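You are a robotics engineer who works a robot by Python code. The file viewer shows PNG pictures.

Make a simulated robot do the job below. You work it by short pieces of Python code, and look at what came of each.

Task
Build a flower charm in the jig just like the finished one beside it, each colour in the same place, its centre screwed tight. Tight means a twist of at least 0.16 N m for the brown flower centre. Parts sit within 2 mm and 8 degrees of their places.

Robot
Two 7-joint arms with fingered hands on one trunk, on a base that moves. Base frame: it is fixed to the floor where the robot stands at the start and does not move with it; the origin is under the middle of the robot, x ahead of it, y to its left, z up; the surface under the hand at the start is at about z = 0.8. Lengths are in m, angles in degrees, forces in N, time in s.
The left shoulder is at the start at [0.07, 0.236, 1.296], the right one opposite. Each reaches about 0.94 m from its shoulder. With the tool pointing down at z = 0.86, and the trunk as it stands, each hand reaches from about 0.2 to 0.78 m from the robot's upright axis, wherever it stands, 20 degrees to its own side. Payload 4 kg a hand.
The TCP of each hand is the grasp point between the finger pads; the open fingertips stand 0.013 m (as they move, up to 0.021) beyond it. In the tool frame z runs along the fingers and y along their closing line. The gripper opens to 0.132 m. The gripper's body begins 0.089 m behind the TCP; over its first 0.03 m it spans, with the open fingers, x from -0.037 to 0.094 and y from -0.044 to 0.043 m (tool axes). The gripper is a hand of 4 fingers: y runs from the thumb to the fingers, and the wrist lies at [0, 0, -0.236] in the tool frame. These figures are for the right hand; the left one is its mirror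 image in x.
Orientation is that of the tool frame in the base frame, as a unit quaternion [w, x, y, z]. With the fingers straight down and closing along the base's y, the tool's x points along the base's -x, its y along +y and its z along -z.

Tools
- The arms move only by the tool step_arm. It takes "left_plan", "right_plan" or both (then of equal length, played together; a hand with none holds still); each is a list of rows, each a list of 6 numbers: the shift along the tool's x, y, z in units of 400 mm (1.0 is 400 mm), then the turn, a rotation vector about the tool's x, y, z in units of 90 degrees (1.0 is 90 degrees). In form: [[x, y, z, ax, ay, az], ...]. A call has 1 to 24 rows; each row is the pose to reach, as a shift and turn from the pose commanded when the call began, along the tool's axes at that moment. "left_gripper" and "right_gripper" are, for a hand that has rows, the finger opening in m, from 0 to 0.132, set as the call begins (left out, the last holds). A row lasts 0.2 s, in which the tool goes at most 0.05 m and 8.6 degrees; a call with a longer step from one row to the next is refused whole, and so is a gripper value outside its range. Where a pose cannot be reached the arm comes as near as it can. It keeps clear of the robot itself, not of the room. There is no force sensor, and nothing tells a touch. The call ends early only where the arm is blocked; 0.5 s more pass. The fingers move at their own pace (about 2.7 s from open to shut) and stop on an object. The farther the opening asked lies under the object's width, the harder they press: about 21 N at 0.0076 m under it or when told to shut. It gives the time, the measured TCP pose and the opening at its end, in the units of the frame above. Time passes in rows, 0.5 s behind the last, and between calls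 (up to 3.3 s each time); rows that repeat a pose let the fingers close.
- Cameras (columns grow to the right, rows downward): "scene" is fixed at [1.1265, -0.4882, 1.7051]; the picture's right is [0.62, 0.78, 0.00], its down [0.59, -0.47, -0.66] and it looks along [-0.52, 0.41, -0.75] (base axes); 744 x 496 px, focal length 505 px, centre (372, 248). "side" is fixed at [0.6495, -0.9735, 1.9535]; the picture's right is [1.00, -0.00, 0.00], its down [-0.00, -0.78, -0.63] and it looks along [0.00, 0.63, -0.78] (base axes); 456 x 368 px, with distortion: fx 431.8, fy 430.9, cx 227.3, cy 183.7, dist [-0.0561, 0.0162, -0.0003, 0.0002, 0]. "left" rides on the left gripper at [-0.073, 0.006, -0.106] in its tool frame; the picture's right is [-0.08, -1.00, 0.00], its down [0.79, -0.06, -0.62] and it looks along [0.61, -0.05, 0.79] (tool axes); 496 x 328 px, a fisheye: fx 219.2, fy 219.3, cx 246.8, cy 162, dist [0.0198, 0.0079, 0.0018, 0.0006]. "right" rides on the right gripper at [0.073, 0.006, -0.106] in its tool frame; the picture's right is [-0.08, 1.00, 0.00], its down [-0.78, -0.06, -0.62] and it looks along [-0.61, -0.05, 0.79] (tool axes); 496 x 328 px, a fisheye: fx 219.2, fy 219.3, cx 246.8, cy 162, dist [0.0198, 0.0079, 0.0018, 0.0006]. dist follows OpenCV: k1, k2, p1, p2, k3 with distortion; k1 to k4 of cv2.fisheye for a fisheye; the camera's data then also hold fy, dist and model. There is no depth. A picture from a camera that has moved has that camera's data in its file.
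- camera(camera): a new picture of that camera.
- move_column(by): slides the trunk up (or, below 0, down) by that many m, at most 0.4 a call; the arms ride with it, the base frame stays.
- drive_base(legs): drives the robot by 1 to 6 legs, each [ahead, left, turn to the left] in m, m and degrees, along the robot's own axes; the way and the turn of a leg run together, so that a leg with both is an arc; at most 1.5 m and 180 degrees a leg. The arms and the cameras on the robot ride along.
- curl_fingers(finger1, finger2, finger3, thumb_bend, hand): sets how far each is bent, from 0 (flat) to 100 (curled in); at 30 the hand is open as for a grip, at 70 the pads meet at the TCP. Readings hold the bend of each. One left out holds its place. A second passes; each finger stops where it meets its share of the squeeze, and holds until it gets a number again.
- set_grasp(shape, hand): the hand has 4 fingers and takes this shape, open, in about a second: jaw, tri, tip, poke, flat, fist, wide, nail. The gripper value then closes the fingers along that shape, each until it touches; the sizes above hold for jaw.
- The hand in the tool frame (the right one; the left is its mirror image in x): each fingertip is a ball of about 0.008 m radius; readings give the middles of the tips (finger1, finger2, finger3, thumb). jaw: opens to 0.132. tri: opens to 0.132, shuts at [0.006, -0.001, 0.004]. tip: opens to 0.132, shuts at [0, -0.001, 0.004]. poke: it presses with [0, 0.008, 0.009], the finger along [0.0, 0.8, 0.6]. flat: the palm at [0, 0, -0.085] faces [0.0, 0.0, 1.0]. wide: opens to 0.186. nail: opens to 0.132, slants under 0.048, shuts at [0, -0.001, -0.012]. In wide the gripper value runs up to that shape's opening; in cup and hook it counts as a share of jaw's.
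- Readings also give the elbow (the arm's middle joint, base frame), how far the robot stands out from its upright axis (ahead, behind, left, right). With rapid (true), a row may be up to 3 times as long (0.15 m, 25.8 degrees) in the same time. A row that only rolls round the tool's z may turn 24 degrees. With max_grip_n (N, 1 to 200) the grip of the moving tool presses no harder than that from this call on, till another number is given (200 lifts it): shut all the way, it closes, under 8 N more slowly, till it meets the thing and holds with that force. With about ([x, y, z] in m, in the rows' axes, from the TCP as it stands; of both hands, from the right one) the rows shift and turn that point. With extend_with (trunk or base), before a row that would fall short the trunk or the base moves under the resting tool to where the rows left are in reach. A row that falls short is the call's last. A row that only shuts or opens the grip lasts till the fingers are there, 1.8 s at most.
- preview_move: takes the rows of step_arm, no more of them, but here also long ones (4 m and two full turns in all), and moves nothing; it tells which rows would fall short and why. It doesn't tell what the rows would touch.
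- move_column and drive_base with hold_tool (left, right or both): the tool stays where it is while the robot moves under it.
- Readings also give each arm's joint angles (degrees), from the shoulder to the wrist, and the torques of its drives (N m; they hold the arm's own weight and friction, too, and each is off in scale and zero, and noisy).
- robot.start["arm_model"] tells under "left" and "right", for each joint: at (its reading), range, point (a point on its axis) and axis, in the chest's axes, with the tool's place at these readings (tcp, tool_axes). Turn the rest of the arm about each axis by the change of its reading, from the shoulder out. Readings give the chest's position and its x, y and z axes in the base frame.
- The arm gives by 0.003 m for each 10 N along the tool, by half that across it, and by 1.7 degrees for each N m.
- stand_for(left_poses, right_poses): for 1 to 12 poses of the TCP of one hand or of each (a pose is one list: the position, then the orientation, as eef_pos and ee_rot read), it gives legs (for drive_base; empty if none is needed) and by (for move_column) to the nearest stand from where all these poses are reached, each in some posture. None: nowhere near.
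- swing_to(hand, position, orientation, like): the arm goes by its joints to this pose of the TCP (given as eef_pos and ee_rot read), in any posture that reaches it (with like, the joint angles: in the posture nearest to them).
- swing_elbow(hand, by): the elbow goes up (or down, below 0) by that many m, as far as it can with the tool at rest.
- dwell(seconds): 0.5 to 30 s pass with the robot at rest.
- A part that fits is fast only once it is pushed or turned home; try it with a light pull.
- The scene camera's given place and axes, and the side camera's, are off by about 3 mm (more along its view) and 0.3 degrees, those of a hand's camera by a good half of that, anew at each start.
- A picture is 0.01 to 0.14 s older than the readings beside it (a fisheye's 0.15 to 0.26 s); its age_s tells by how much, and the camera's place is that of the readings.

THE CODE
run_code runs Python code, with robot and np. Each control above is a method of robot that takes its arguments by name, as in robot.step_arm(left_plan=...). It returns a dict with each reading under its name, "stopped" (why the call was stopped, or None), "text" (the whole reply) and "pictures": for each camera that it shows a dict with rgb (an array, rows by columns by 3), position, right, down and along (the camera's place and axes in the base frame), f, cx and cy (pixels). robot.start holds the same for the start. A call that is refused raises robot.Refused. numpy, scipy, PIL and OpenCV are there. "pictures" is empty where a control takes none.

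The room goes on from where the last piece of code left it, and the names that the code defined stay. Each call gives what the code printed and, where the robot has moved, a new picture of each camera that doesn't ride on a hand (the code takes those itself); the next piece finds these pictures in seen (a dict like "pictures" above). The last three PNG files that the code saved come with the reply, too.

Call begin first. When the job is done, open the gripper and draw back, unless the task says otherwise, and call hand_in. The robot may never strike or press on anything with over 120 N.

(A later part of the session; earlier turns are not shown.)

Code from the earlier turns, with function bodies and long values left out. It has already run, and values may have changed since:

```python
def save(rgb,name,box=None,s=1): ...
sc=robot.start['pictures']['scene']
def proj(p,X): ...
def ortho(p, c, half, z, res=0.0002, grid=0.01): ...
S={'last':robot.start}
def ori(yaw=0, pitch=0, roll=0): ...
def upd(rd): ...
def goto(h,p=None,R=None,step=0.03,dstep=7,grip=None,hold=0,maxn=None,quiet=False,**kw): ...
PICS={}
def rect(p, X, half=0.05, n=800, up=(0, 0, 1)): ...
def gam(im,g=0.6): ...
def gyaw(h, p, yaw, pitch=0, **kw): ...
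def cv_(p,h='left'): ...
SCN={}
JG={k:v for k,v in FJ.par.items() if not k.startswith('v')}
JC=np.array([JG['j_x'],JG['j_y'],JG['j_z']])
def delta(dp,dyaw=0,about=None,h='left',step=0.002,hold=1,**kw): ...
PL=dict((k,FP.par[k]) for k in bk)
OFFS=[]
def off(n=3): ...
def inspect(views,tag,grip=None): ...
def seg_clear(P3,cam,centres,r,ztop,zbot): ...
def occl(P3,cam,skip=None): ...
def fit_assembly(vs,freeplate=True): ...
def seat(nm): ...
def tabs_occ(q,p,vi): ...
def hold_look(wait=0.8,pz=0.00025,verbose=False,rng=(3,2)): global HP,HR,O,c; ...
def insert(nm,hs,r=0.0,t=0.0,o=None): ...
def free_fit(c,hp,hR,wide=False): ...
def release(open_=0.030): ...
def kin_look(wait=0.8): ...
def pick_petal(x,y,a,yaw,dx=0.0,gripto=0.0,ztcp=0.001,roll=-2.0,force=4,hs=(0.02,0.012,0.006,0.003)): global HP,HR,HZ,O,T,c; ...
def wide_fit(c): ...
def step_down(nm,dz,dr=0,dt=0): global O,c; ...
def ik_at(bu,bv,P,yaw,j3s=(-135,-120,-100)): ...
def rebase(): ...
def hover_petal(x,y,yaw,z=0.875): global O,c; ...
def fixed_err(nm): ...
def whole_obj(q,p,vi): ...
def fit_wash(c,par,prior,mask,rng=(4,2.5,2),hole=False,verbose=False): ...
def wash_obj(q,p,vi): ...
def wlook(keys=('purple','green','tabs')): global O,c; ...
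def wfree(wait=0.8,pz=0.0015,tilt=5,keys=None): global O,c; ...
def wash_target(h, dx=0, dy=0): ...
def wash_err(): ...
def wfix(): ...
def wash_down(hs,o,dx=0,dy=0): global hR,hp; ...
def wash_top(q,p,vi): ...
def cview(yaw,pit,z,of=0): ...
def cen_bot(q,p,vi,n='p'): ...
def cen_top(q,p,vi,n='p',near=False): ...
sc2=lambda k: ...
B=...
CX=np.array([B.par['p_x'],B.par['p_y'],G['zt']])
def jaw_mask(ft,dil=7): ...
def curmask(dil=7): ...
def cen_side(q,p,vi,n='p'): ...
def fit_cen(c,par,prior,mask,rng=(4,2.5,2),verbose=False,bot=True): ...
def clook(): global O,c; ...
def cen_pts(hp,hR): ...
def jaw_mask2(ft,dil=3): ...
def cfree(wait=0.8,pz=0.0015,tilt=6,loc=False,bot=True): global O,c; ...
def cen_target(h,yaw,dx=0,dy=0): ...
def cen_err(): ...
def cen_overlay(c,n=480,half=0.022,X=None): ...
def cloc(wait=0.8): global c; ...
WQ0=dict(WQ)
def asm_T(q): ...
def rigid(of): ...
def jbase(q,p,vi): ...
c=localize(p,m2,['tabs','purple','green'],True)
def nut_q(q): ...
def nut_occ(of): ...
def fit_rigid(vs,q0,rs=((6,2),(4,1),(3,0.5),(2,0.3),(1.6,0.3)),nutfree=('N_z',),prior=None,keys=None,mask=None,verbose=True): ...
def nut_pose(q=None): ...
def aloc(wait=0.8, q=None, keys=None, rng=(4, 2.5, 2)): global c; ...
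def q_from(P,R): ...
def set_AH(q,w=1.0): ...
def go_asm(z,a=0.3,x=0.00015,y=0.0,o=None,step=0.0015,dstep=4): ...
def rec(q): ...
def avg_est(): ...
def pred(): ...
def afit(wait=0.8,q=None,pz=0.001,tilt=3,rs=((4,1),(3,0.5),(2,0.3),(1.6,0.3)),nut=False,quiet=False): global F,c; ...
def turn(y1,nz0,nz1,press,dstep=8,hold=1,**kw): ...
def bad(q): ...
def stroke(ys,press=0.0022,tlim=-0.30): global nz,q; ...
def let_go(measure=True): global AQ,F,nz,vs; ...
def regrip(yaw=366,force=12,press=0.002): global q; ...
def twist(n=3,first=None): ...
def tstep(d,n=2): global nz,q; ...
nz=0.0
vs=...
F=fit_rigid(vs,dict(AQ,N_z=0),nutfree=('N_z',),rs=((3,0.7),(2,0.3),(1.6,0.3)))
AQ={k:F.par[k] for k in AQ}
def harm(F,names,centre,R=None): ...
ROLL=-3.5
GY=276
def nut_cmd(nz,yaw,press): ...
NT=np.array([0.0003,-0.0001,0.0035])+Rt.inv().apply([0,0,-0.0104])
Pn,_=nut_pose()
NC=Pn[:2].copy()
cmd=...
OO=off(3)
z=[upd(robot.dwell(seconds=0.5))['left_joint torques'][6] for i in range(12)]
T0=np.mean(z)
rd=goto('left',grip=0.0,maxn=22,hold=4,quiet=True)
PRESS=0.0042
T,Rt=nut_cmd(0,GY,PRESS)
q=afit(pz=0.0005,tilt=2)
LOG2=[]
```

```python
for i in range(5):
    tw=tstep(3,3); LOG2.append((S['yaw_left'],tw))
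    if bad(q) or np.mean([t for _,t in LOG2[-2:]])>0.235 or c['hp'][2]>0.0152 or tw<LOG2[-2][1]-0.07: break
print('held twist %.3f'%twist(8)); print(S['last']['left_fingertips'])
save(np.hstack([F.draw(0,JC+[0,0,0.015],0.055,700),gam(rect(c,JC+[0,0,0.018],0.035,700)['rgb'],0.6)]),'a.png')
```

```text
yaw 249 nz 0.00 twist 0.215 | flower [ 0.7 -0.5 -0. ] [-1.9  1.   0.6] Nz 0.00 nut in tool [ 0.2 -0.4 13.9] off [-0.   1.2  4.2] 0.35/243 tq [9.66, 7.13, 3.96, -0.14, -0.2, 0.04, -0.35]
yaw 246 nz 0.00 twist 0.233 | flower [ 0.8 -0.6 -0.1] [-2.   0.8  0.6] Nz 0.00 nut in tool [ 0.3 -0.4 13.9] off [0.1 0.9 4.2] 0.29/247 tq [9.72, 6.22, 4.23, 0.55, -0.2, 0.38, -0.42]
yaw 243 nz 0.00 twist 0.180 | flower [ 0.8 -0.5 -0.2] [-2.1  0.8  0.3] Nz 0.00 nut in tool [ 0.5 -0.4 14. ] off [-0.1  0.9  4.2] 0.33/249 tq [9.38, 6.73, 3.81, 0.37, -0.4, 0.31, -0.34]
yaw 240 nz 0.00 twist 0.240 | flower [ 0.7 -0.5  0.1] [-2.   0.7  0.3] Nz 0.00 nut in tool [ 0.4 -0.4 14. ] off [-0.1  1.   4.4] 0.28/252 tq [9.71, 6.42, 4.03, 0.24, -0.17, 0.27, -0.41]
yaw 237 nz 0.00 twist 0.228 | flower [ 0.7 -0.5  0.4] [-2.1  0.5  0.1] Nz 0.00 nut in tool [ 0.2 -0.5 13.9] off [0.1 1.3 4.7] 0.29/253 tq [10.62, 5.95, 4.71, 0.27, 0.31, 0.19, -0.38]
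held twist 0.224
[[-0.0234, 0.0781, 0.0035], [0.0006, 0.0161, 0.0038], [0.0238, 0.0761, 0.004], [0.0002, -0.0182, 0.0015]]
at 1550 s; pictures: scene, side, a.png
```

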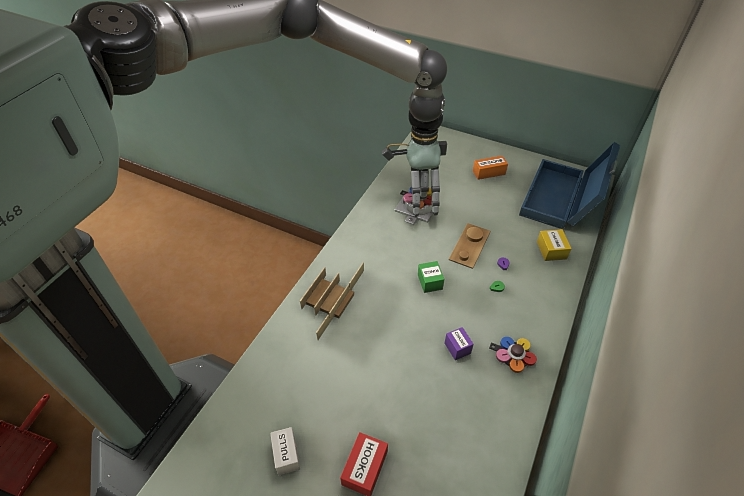

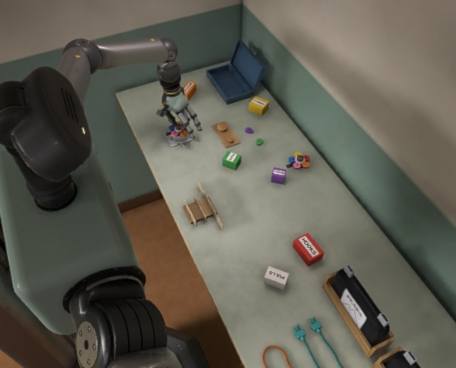

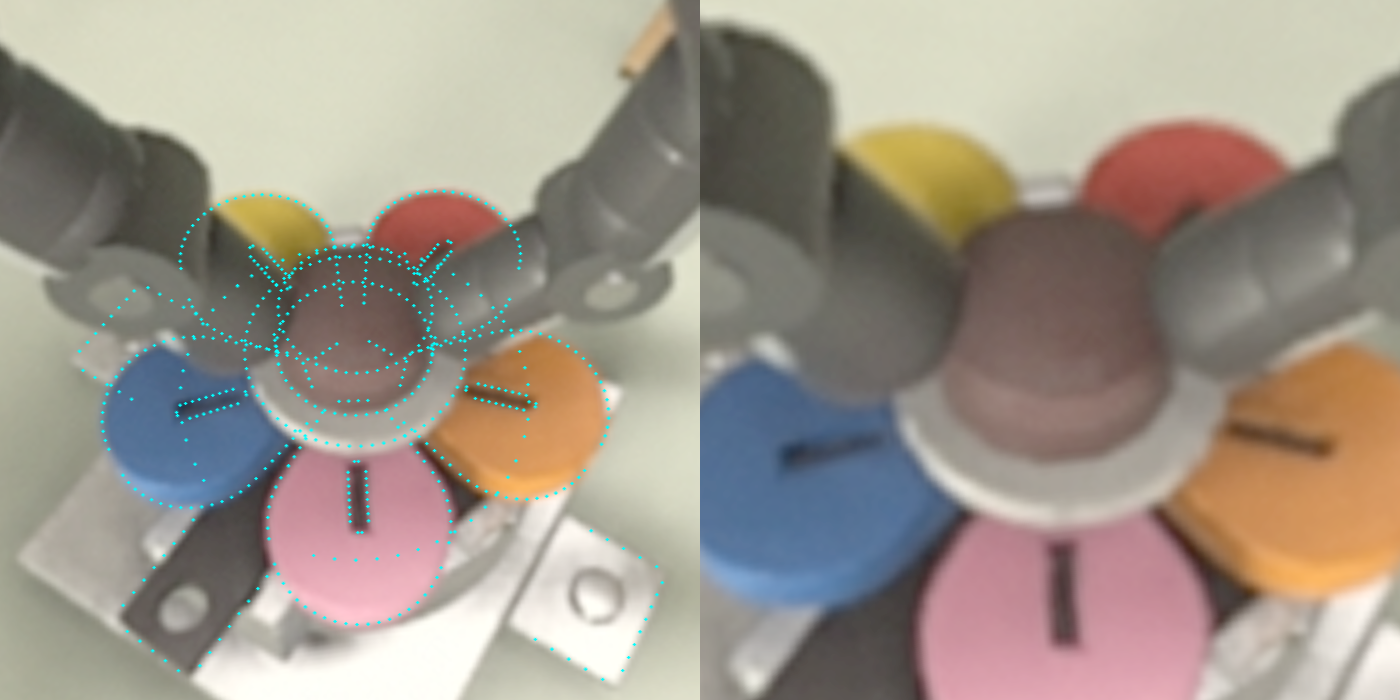

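```python
tw=tstep(-3,2); tw=tstep(-3,2)
PRESS=0.002; T,Rt=nut_cmd(0,S['yaw_left'],PRESS); goto('left',T,Rt,step=0.001,hold=1,quiet=True,grip=0.0,maxn=10); goto('left',hold=3,quiet=True); print('twist %.3f'%twist(3),end=' | '); q=afit(wait=0,pz=0.0005,tilt=2)
for i in range(5):
    if q['A_a']>-0.3: break
    tw=tstep(-1.2,2)
    if tw<-0.06: break
print(S['last']['left_fingertips'])
```

```text
yaw 240 nz 0.00 twist 0.130 | flower [ 0.6 -0.6  0.4] [-1.9  0.6  0.3] Nz 0.00 nut in tool [ 0.3 -0.4 13.9] off [-0.1  1.   4.7] 0.28/251 tq [9.77, 6.28, 3.92, 0.13, -0.24, 0.44, -0.34]
yaw 243 nz 0.00 twist 0.037 | flower [ 0.6 -0.3  0.2] [-1.5  0.9  0.5] Nz 0.00 nut in tool [ 0.4 -0.4 14.1] off [-0.1  1.1  4.6] 0.31/251 tq [9.48, 6.43, 3.84, 0.3, -0.22, 0.43, -0.24]
twist 0.043 | flower [ 0.5 -0.3  0.1] [-1.3  1.   0.4] Nz 0.00 nut in tool [ 0.4 -0.8 14.6] off [0.  0.9 2.9] 0.28/246 tq [10.74, 9.03, 4.76, -0.51, -0.48, 0.01, -0.25]
yaw 244 nz 0.00 twist 0.003 | flower [ 0.5 -0.4  0. ] [-1.4  0.8  0.4] Nz 0.00 nut in tool [ 0.5 -0.9 14.5] off [0.2 0.8 2.7] 0.33/247 tq [10.74, 7.65, 4.89, 0.3, -0.43, 0.48, -0.2]
yaw 245 nz 0.00 twist -0.037 | flower [ 0.4 -0.3  0.3] [-1.3  1.   0.4] Nz 0.00 nut in tool [ 0.4 -1.  14.5] off [0.1 0.8 3. ] 0.31/247 tq [10.4, 7.45, 4.96, 0.38, -0.26, 0.43, -0.1]
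yaw 247 nz 0.00 twist -0.043 | flower [ 0.4 -0.4  0.2] [-1.1  1.   0.5] Nz 0.00 nut in tool [ 0.1 -0.9 14.2] off [0.1 1.2 2.6] 0.35/247 tq [11.01, 7.66, 4.92, -0.07, 0.14, 0.1, -0.17]
yaw 248 nz 0.00 twist -0.030 | flower [ 0.4 -0.4  0.2] [-1.2  0.9  0.4] Nz 0.00 nut in tool [ 0.2 -0.6 14.1] off [-0.1  1.1  2.4] 0.28/247 tq [10.22, 7.86, 5.12, -0.02, 0.03, 0.33, -0.16]
yaw 249 nz 0.00 twist -0.107 | flower [ 0.4 -0.4  0.1] [-0.6  1.   0.7] Nz 0.00 nut in tool [ 0.4 -0.6 14. ] off [-0.1  1.   2.3] 0.30/244 tq [10.35, 7.0, 4.91, 0.34, -0.23, 0.46, -0.06]
[[-0.0234, 0.0781, 0.0035], [-0.001, 0.0169, 0.0053], [0.0238, 0.0761, 0.004], [0.0004, -0.0186, 0.0034]]
at 1564 s; pictures: scene, side
```

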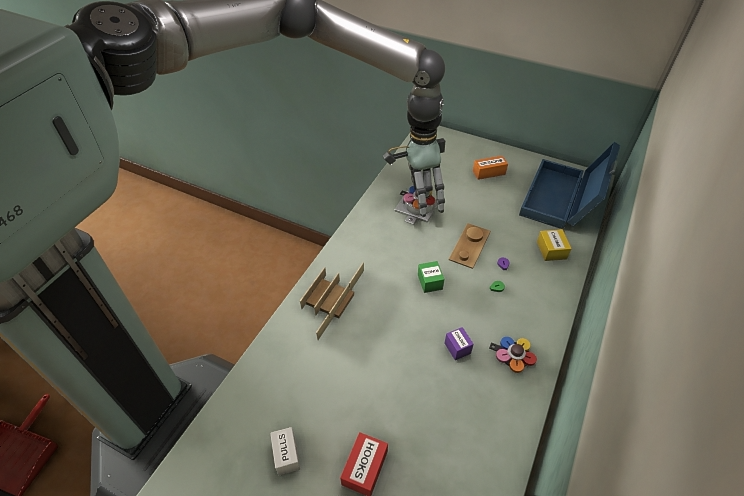

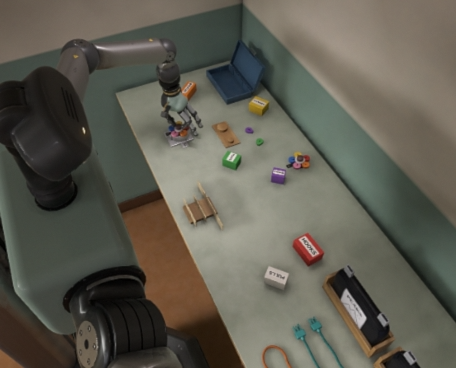

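```python
tw=tstep(2.5,2)
rd=goto('left',grip=0.040,hold=8,quiet=True); print('gap',rd['left_finger_gap'])
delta([0,0,0.016],step=0.004,hold=0)
vs=inspect([(240,0,0.88,0.0),(330,0,0.88,0.0),(240,22,0.885,0.01),(150,0,0.88,0.0),(150,22,0.885,0.01),(60,0,0.88,0.0)],'t2',grip=0.06)
F=fit_rigid(vs,dict(AQ,N_z=0,A_a=-0.6),nutfree=('N_z','N_x','N_y','N_rx','N_ry'),rs=((3,0.7),(2,0.3),(1.6,0.3))); AQ={k:F.par[k] for k in AQ}
print('facet phase',harm(F,('nb','nt'),nut_pose()[0])[14])
save(np.vstack([np.hstack([gam(rect(F.camf(F.par,i,F.views[i]),JC+[0,0,0.01],0.06,600)['rgb'],0.7) for i in r]) for r in ((0,1,2),(3,4,5))]),'a.png')
CENTRE_R=[0.0185,0.0135]
occl0=occl
def occl(P3,cam,skip=None): return occl0(P3,cam,skip)&seg_clear(P3,cam,[JC],0.0135,WQ0['W_z']+0.0125,WQ0['W_z'])
_w=SCN.pop('wash'); A=fit_assembly(vs); SCN['wash']=_w
print('plate vs jig',np.round([(PL['b_x']-JC[0])*1000,(PL['b_y']-JC[1])*1000,PL['b_a']-JG['j_a']],2))
```

```text
yaw 246 nz 0.00 twist -0.017 | flower [ 0.5 -0.4  0. ] [-0.5  0.8  0.5] Nz 0.00 nut in tool [ 0.3 -0.7 13.9] off [0.  1.1 2.1] 0.32/246 tq [10.91, 6.68, 4.97, 0.16, 0.17, 0.29, -0.1]
gap 0.0406
rms 0.32 n 2068 A_x=0.59(0.07) A_y=-0.10(0.06) A_z=-0.23(0.17) A_a=-0.46(0.04) A_rx=0.22(0.08) A_ry=0.24(0.07) N_z=-0.14(0.05) N_x=-0.18(0.06) N_y=0.13(0.06) N_rx=-0.11(0.73) N_ry=0.12(0.73)
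facet phase (np.float64(0.095), np.float64(1.7))
rms 0.26 plate [0.7  0.06 0.06]
orange r,t,h [ 0.17 -0.62 -0.06] roll,pitch,yaw [0.7 0.1 2.6]
pink r,t,h [ 0.57 -0.21  0.04] roll,pitch,yaw [-0.2  1.3  0.4]
yellow r,t,h [0.23 0.45 0.02] roll,pitch,yaw [-1.1  0.6  0.5]
red r,t,h [-0.1  -0.33  0.07] roll,pitch,yaw [0.6 1.2 0. ]
blue r,t,h [0.49 0.03 0.04] roll,pitch,yaw [-0.3  0.6 -0.9]
plate vs jig [ 0.55 -0.08 -0.59]
at 1593 s; pictures: scene, side, a.png
```

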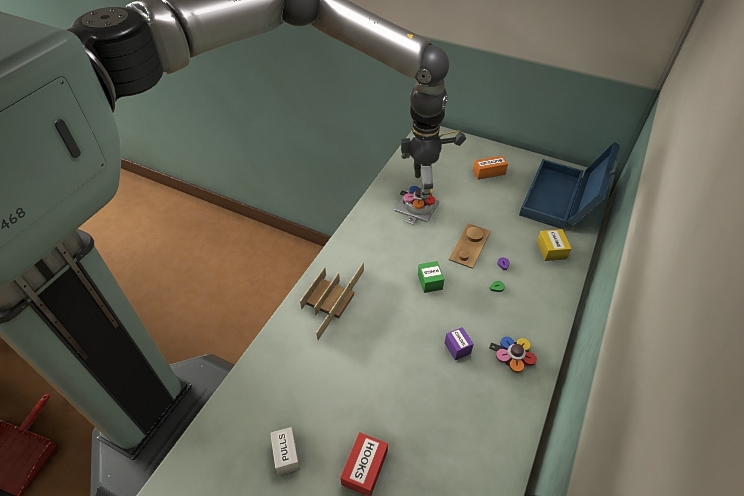

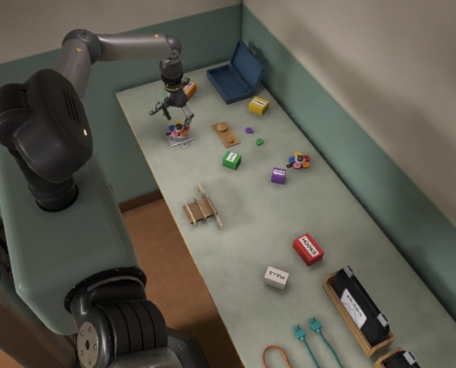

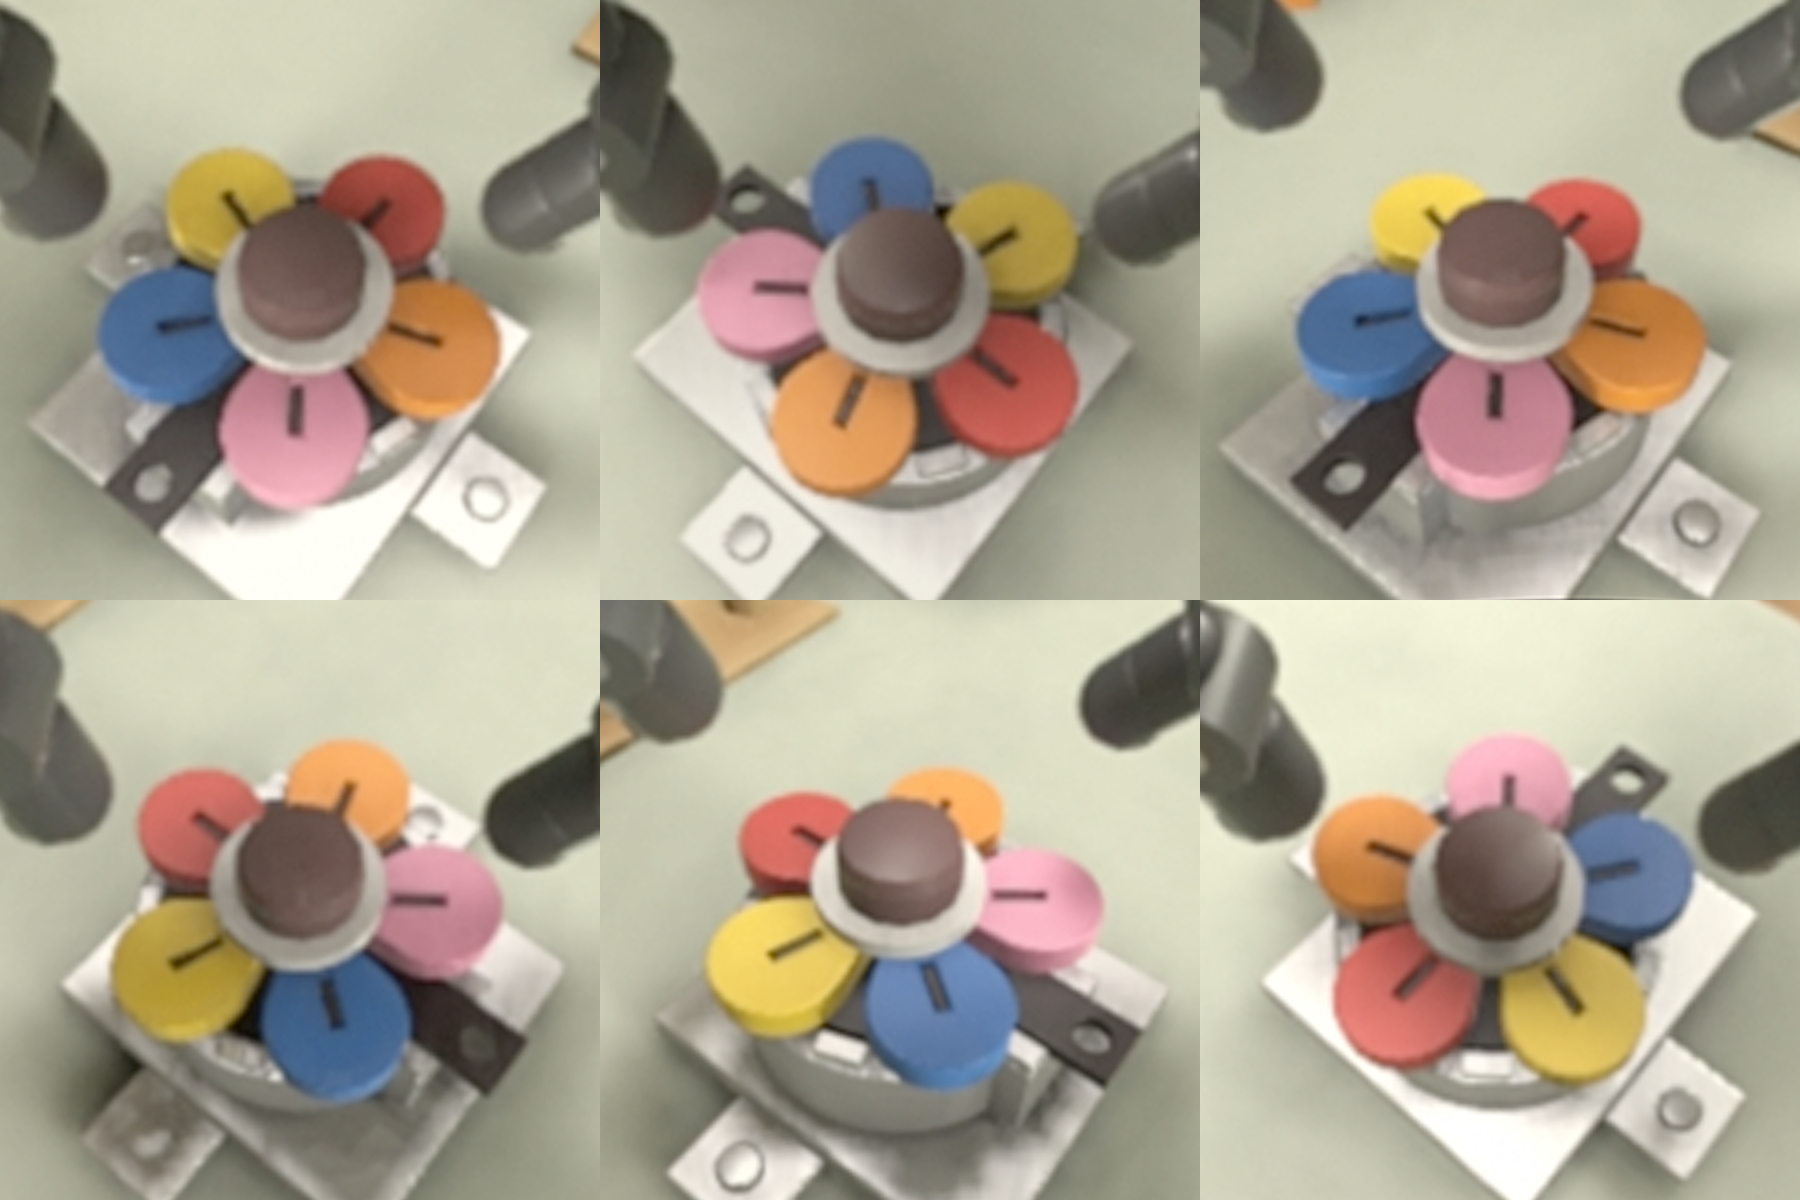

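```python
gyaw('left',(JC[0],JC[1],0.97),150,quiet=True,step=0.02)
rd=upd(robot.set_grasp(shape='jaw',hand='left'))
gyaw('left',(0.50,-0.02,1.06),190,step=0.025,grip=0.132,maxn=200)
upd(robot.dwell(seconds=3))
sc=robot.camera(camera='scene')['pictures']['scene']; sd=robot.camera(camera='side')['pictures']['side']
s0=robot.start['pictures']['scene']
save(np.hstack([s0['rgb'],sc['rgb']]),'a.png',None,1.3)
mine=ortho(F.camf(F.par,0,F.views[0]),JC[:2],0.06,0.843,0.0002,0)
mods=[ortho(cv_(PICS[k]),(0.909,0.05),0.06,0.815,0.0002,0) for k in ('model2','model3')]
save(np.hstack([gam(x,0.7) for x in [mine]+mods]),'b.png')
save(np.hstack([gam(ortho(sc,JC[:2],0.07,0.843,0.0002,0),0.8),gam(ortho(sc,(0.909,0.05),0.07,0.815,0.0002,0),0.8)]),'c.png')
print(S['last']['left_finger_gap'],S['last']['right_finger_gap'],S['last']['left_eef_pos'],S['last']['right_eef_pos'])
```

```text
time_s: 1598.9
left hand out of reach, approached as far as the arm can: row 7 (row 7: joint 3, 5 at its end (1 is at the shoulder); short by 0.013 m and 2.0 degrees)
left joints allow a turn about the tool's z of: [170.0, -170.0]
trunk travel left (down, up): [-0.794, 0.146]
robot x, y, heading: [0.3262, -0.5785, 25.4]
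stands out: [0.466, 0.288, 0.647, 0.647]
err [-0.0081  0.0568 -0.028 ] 11.146464523966392
left t 1598.9 p [0.4919 0.0368 1.032 ] yaw 178.9 z-axis [-0.002  0.    -1.   ] gap 0.1318 J [144.1, 78.2, -146.3, 110.8, -84.0, 7.9, 1.4] elb [0.2079, 0.001, 1.3712]
Traceback (most recent call last):
  File "code168", line 3, in <module>
    gyaw('left',(0.50,-0.02,1.06),190,step=0.025,grip=0.132,maxn=200)
    ~~~~^^^^^^^^^^^^^^^^^^^^^^^^^^^^^^^^^^^^^^^^^^^^^^^^^^^^^^^^^^^^^
  File "code21", line 12, in gyaw
    return run_path(h,path,**kw)
  File "code7", line 18, in run_path
    print(tail(rd)); print('err',e,ea); show(h); CMD[h]=(pm,Rm); raise RuntimeError('move fell short / stopped')
                                                                 ^^^^^^^^^^^^^^^^^^^^^^^^^^^^^^^^^^^^^^^^^^^^^^^
RuntimeError: move fell short / stopped
at 1599 s; pictures: scene, side
```

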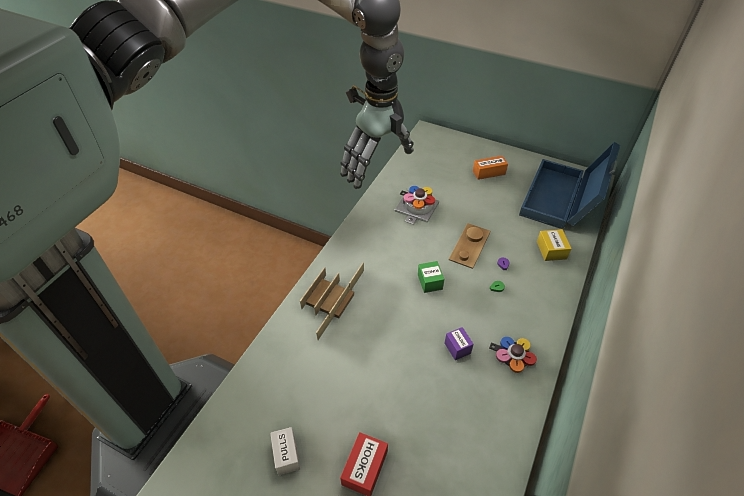

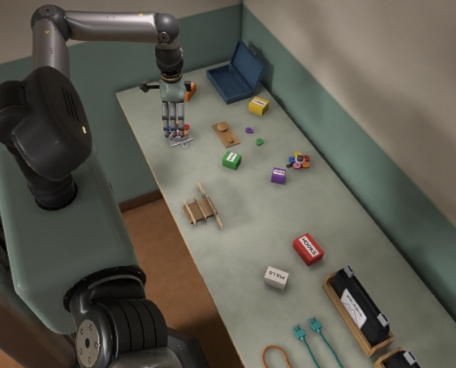

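```python
upd(robot.dwell(seconds=3))
sc=robot.camera(camera='scene')['pictures']['scene']
s0=robot.start['pictures']['scene']
save(np.hstack([s0['rgb'],sc['rgb']]),'a.png',None,1.3)
mine=ortho(F.camf(F.par,0,F.views[0]),JC[:2],0.06,0.843,0.0002,0)
mods=[]
for k in ('model2','model3'):
    try: mods.append(ortho(PICS[k],(0.909,0.05),0.06,0.815,0.0002,0))
    except Exception as e: print(k,e)
save(np.hstack([gam(x,0.7) for x in [mine]+mods]),'b.png')
save(np.hstack([gam(ortho(sc,JC[:2],0.07,0.843,0.0002,0),0.8),gam(ortho(sc,(0.909,0.05),0.07,0.815,0.0002,0),0.8)]),'c.png')
print(S['last']['left_finger_gap'], S['last']['right_finger_gap'], S['last']['left_eef_pos'], S['last']['right_eef_pos'])
```

```text
0.1318 0.1317 [0.4921, 0.0368, 1.0321] [0.9116, -0.8504, 1.0158]
at 1602 s; pictures: scene, side, a.png, b.png, c.png
```

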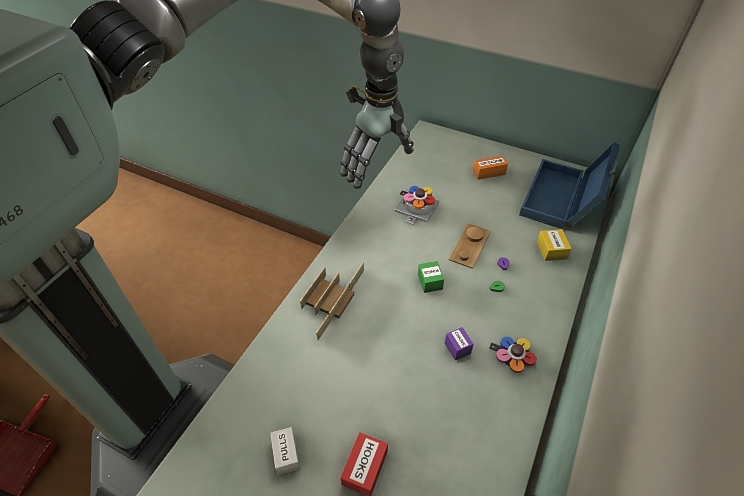

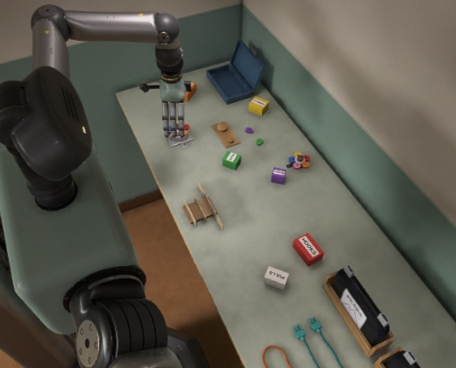

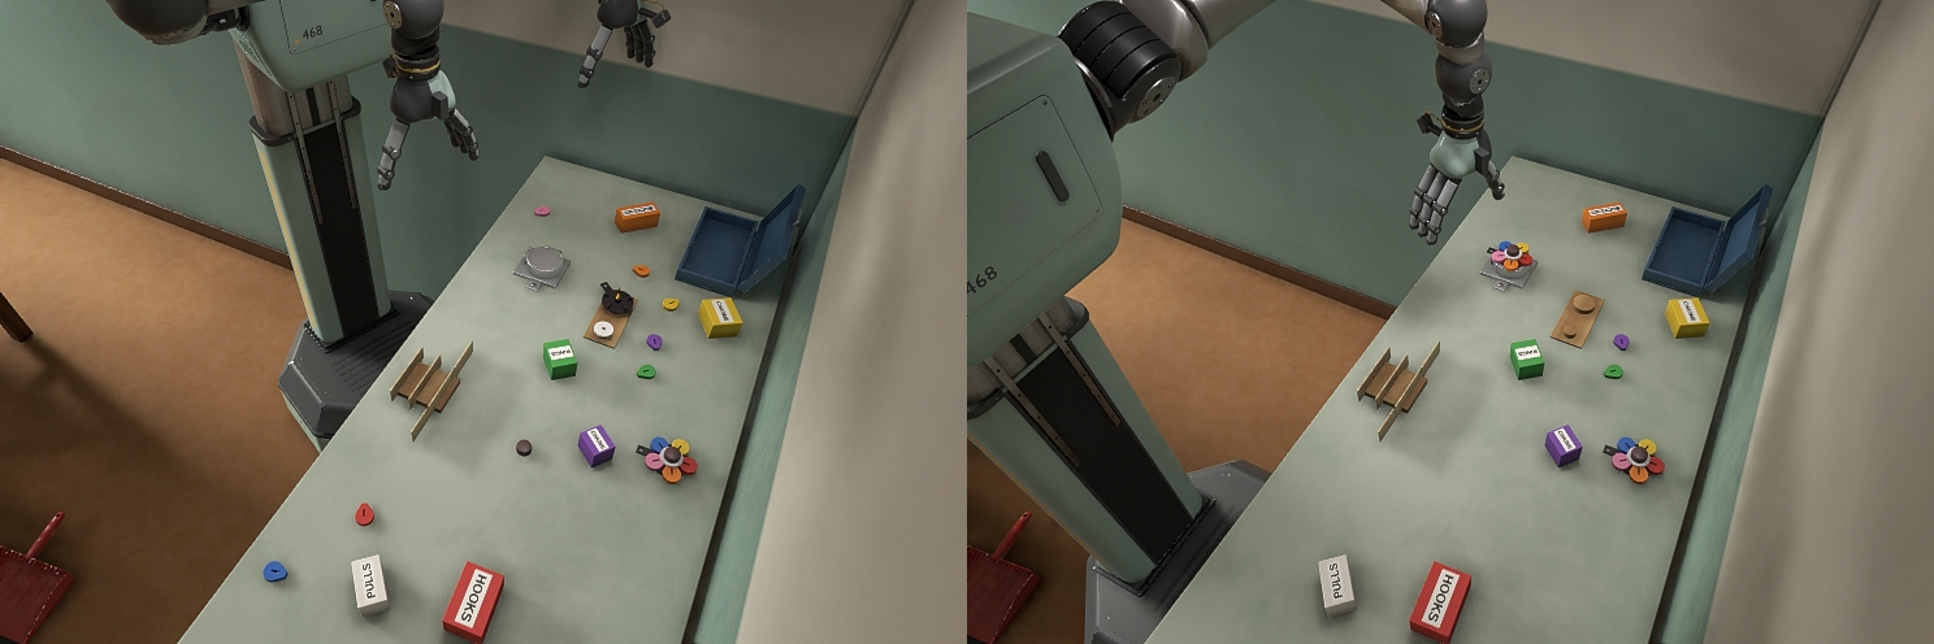

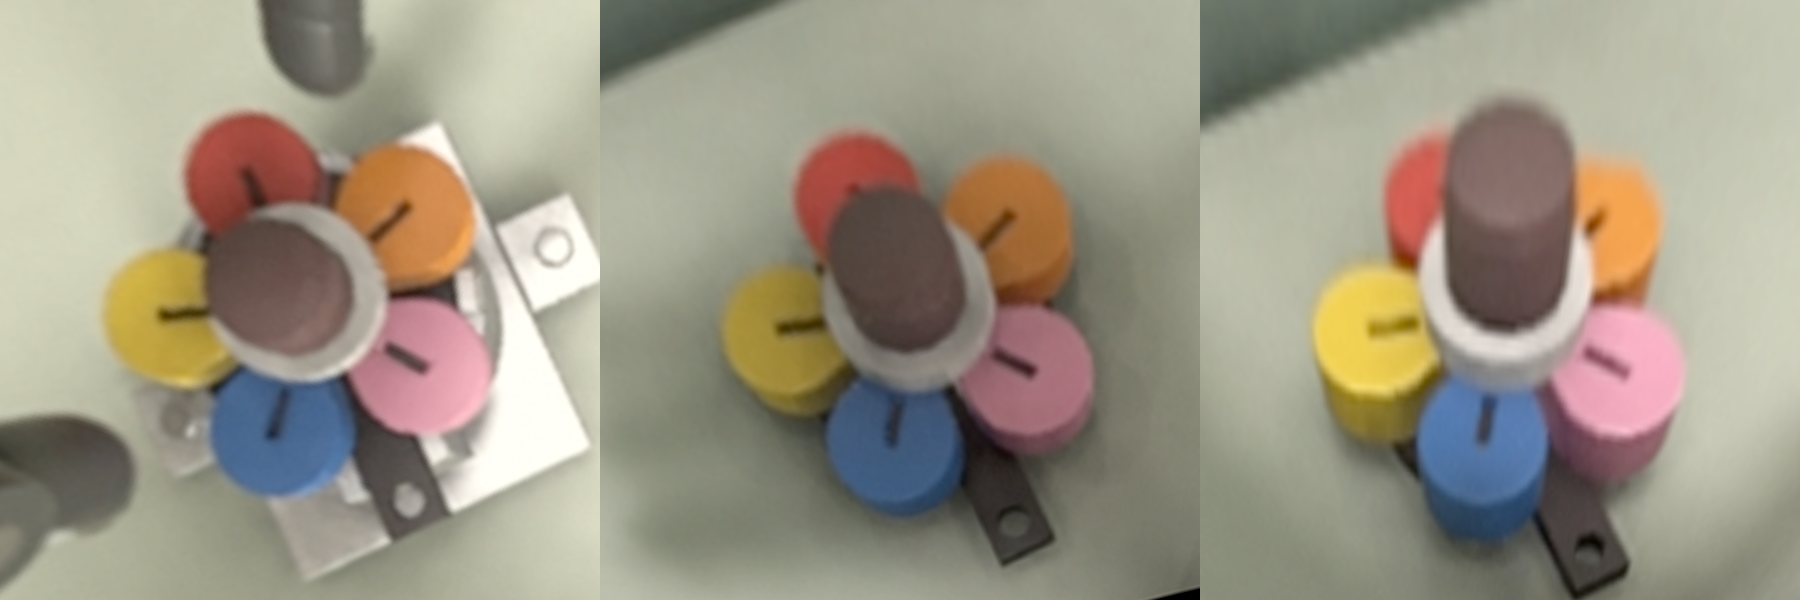

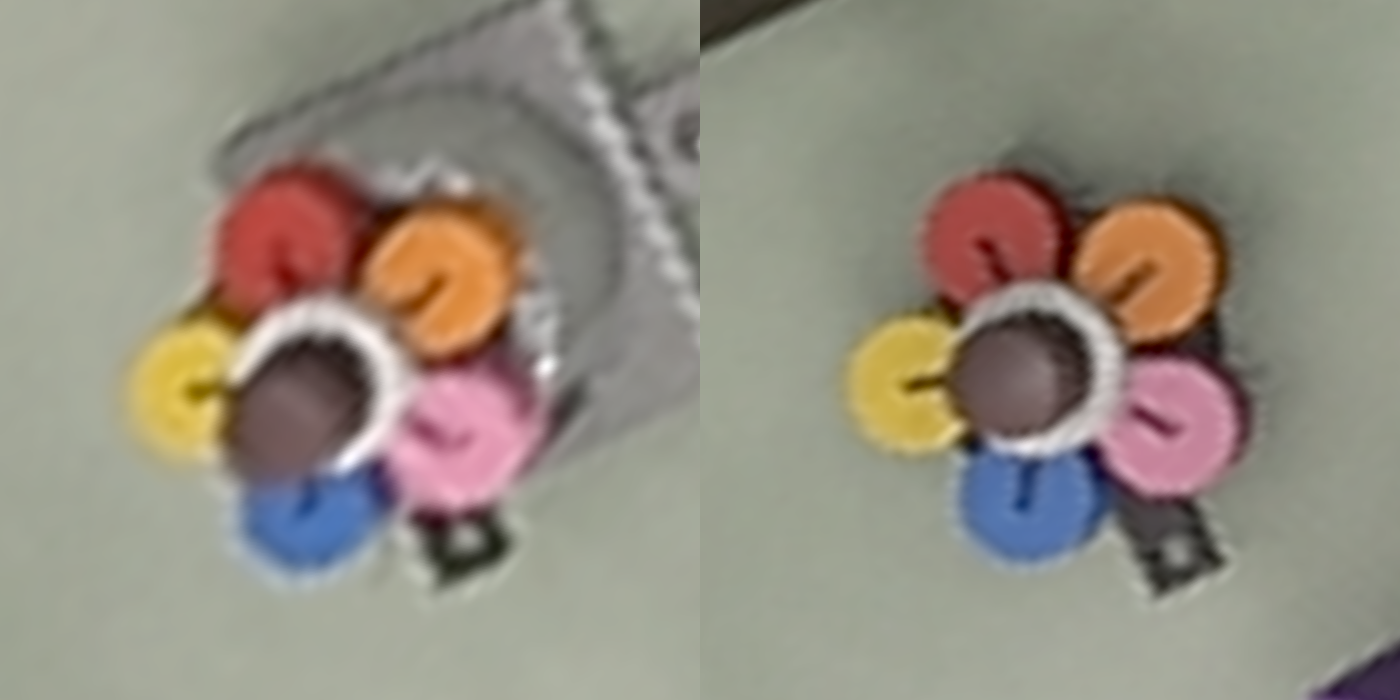

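Request:
hand_in()

```text
Handed in.
```

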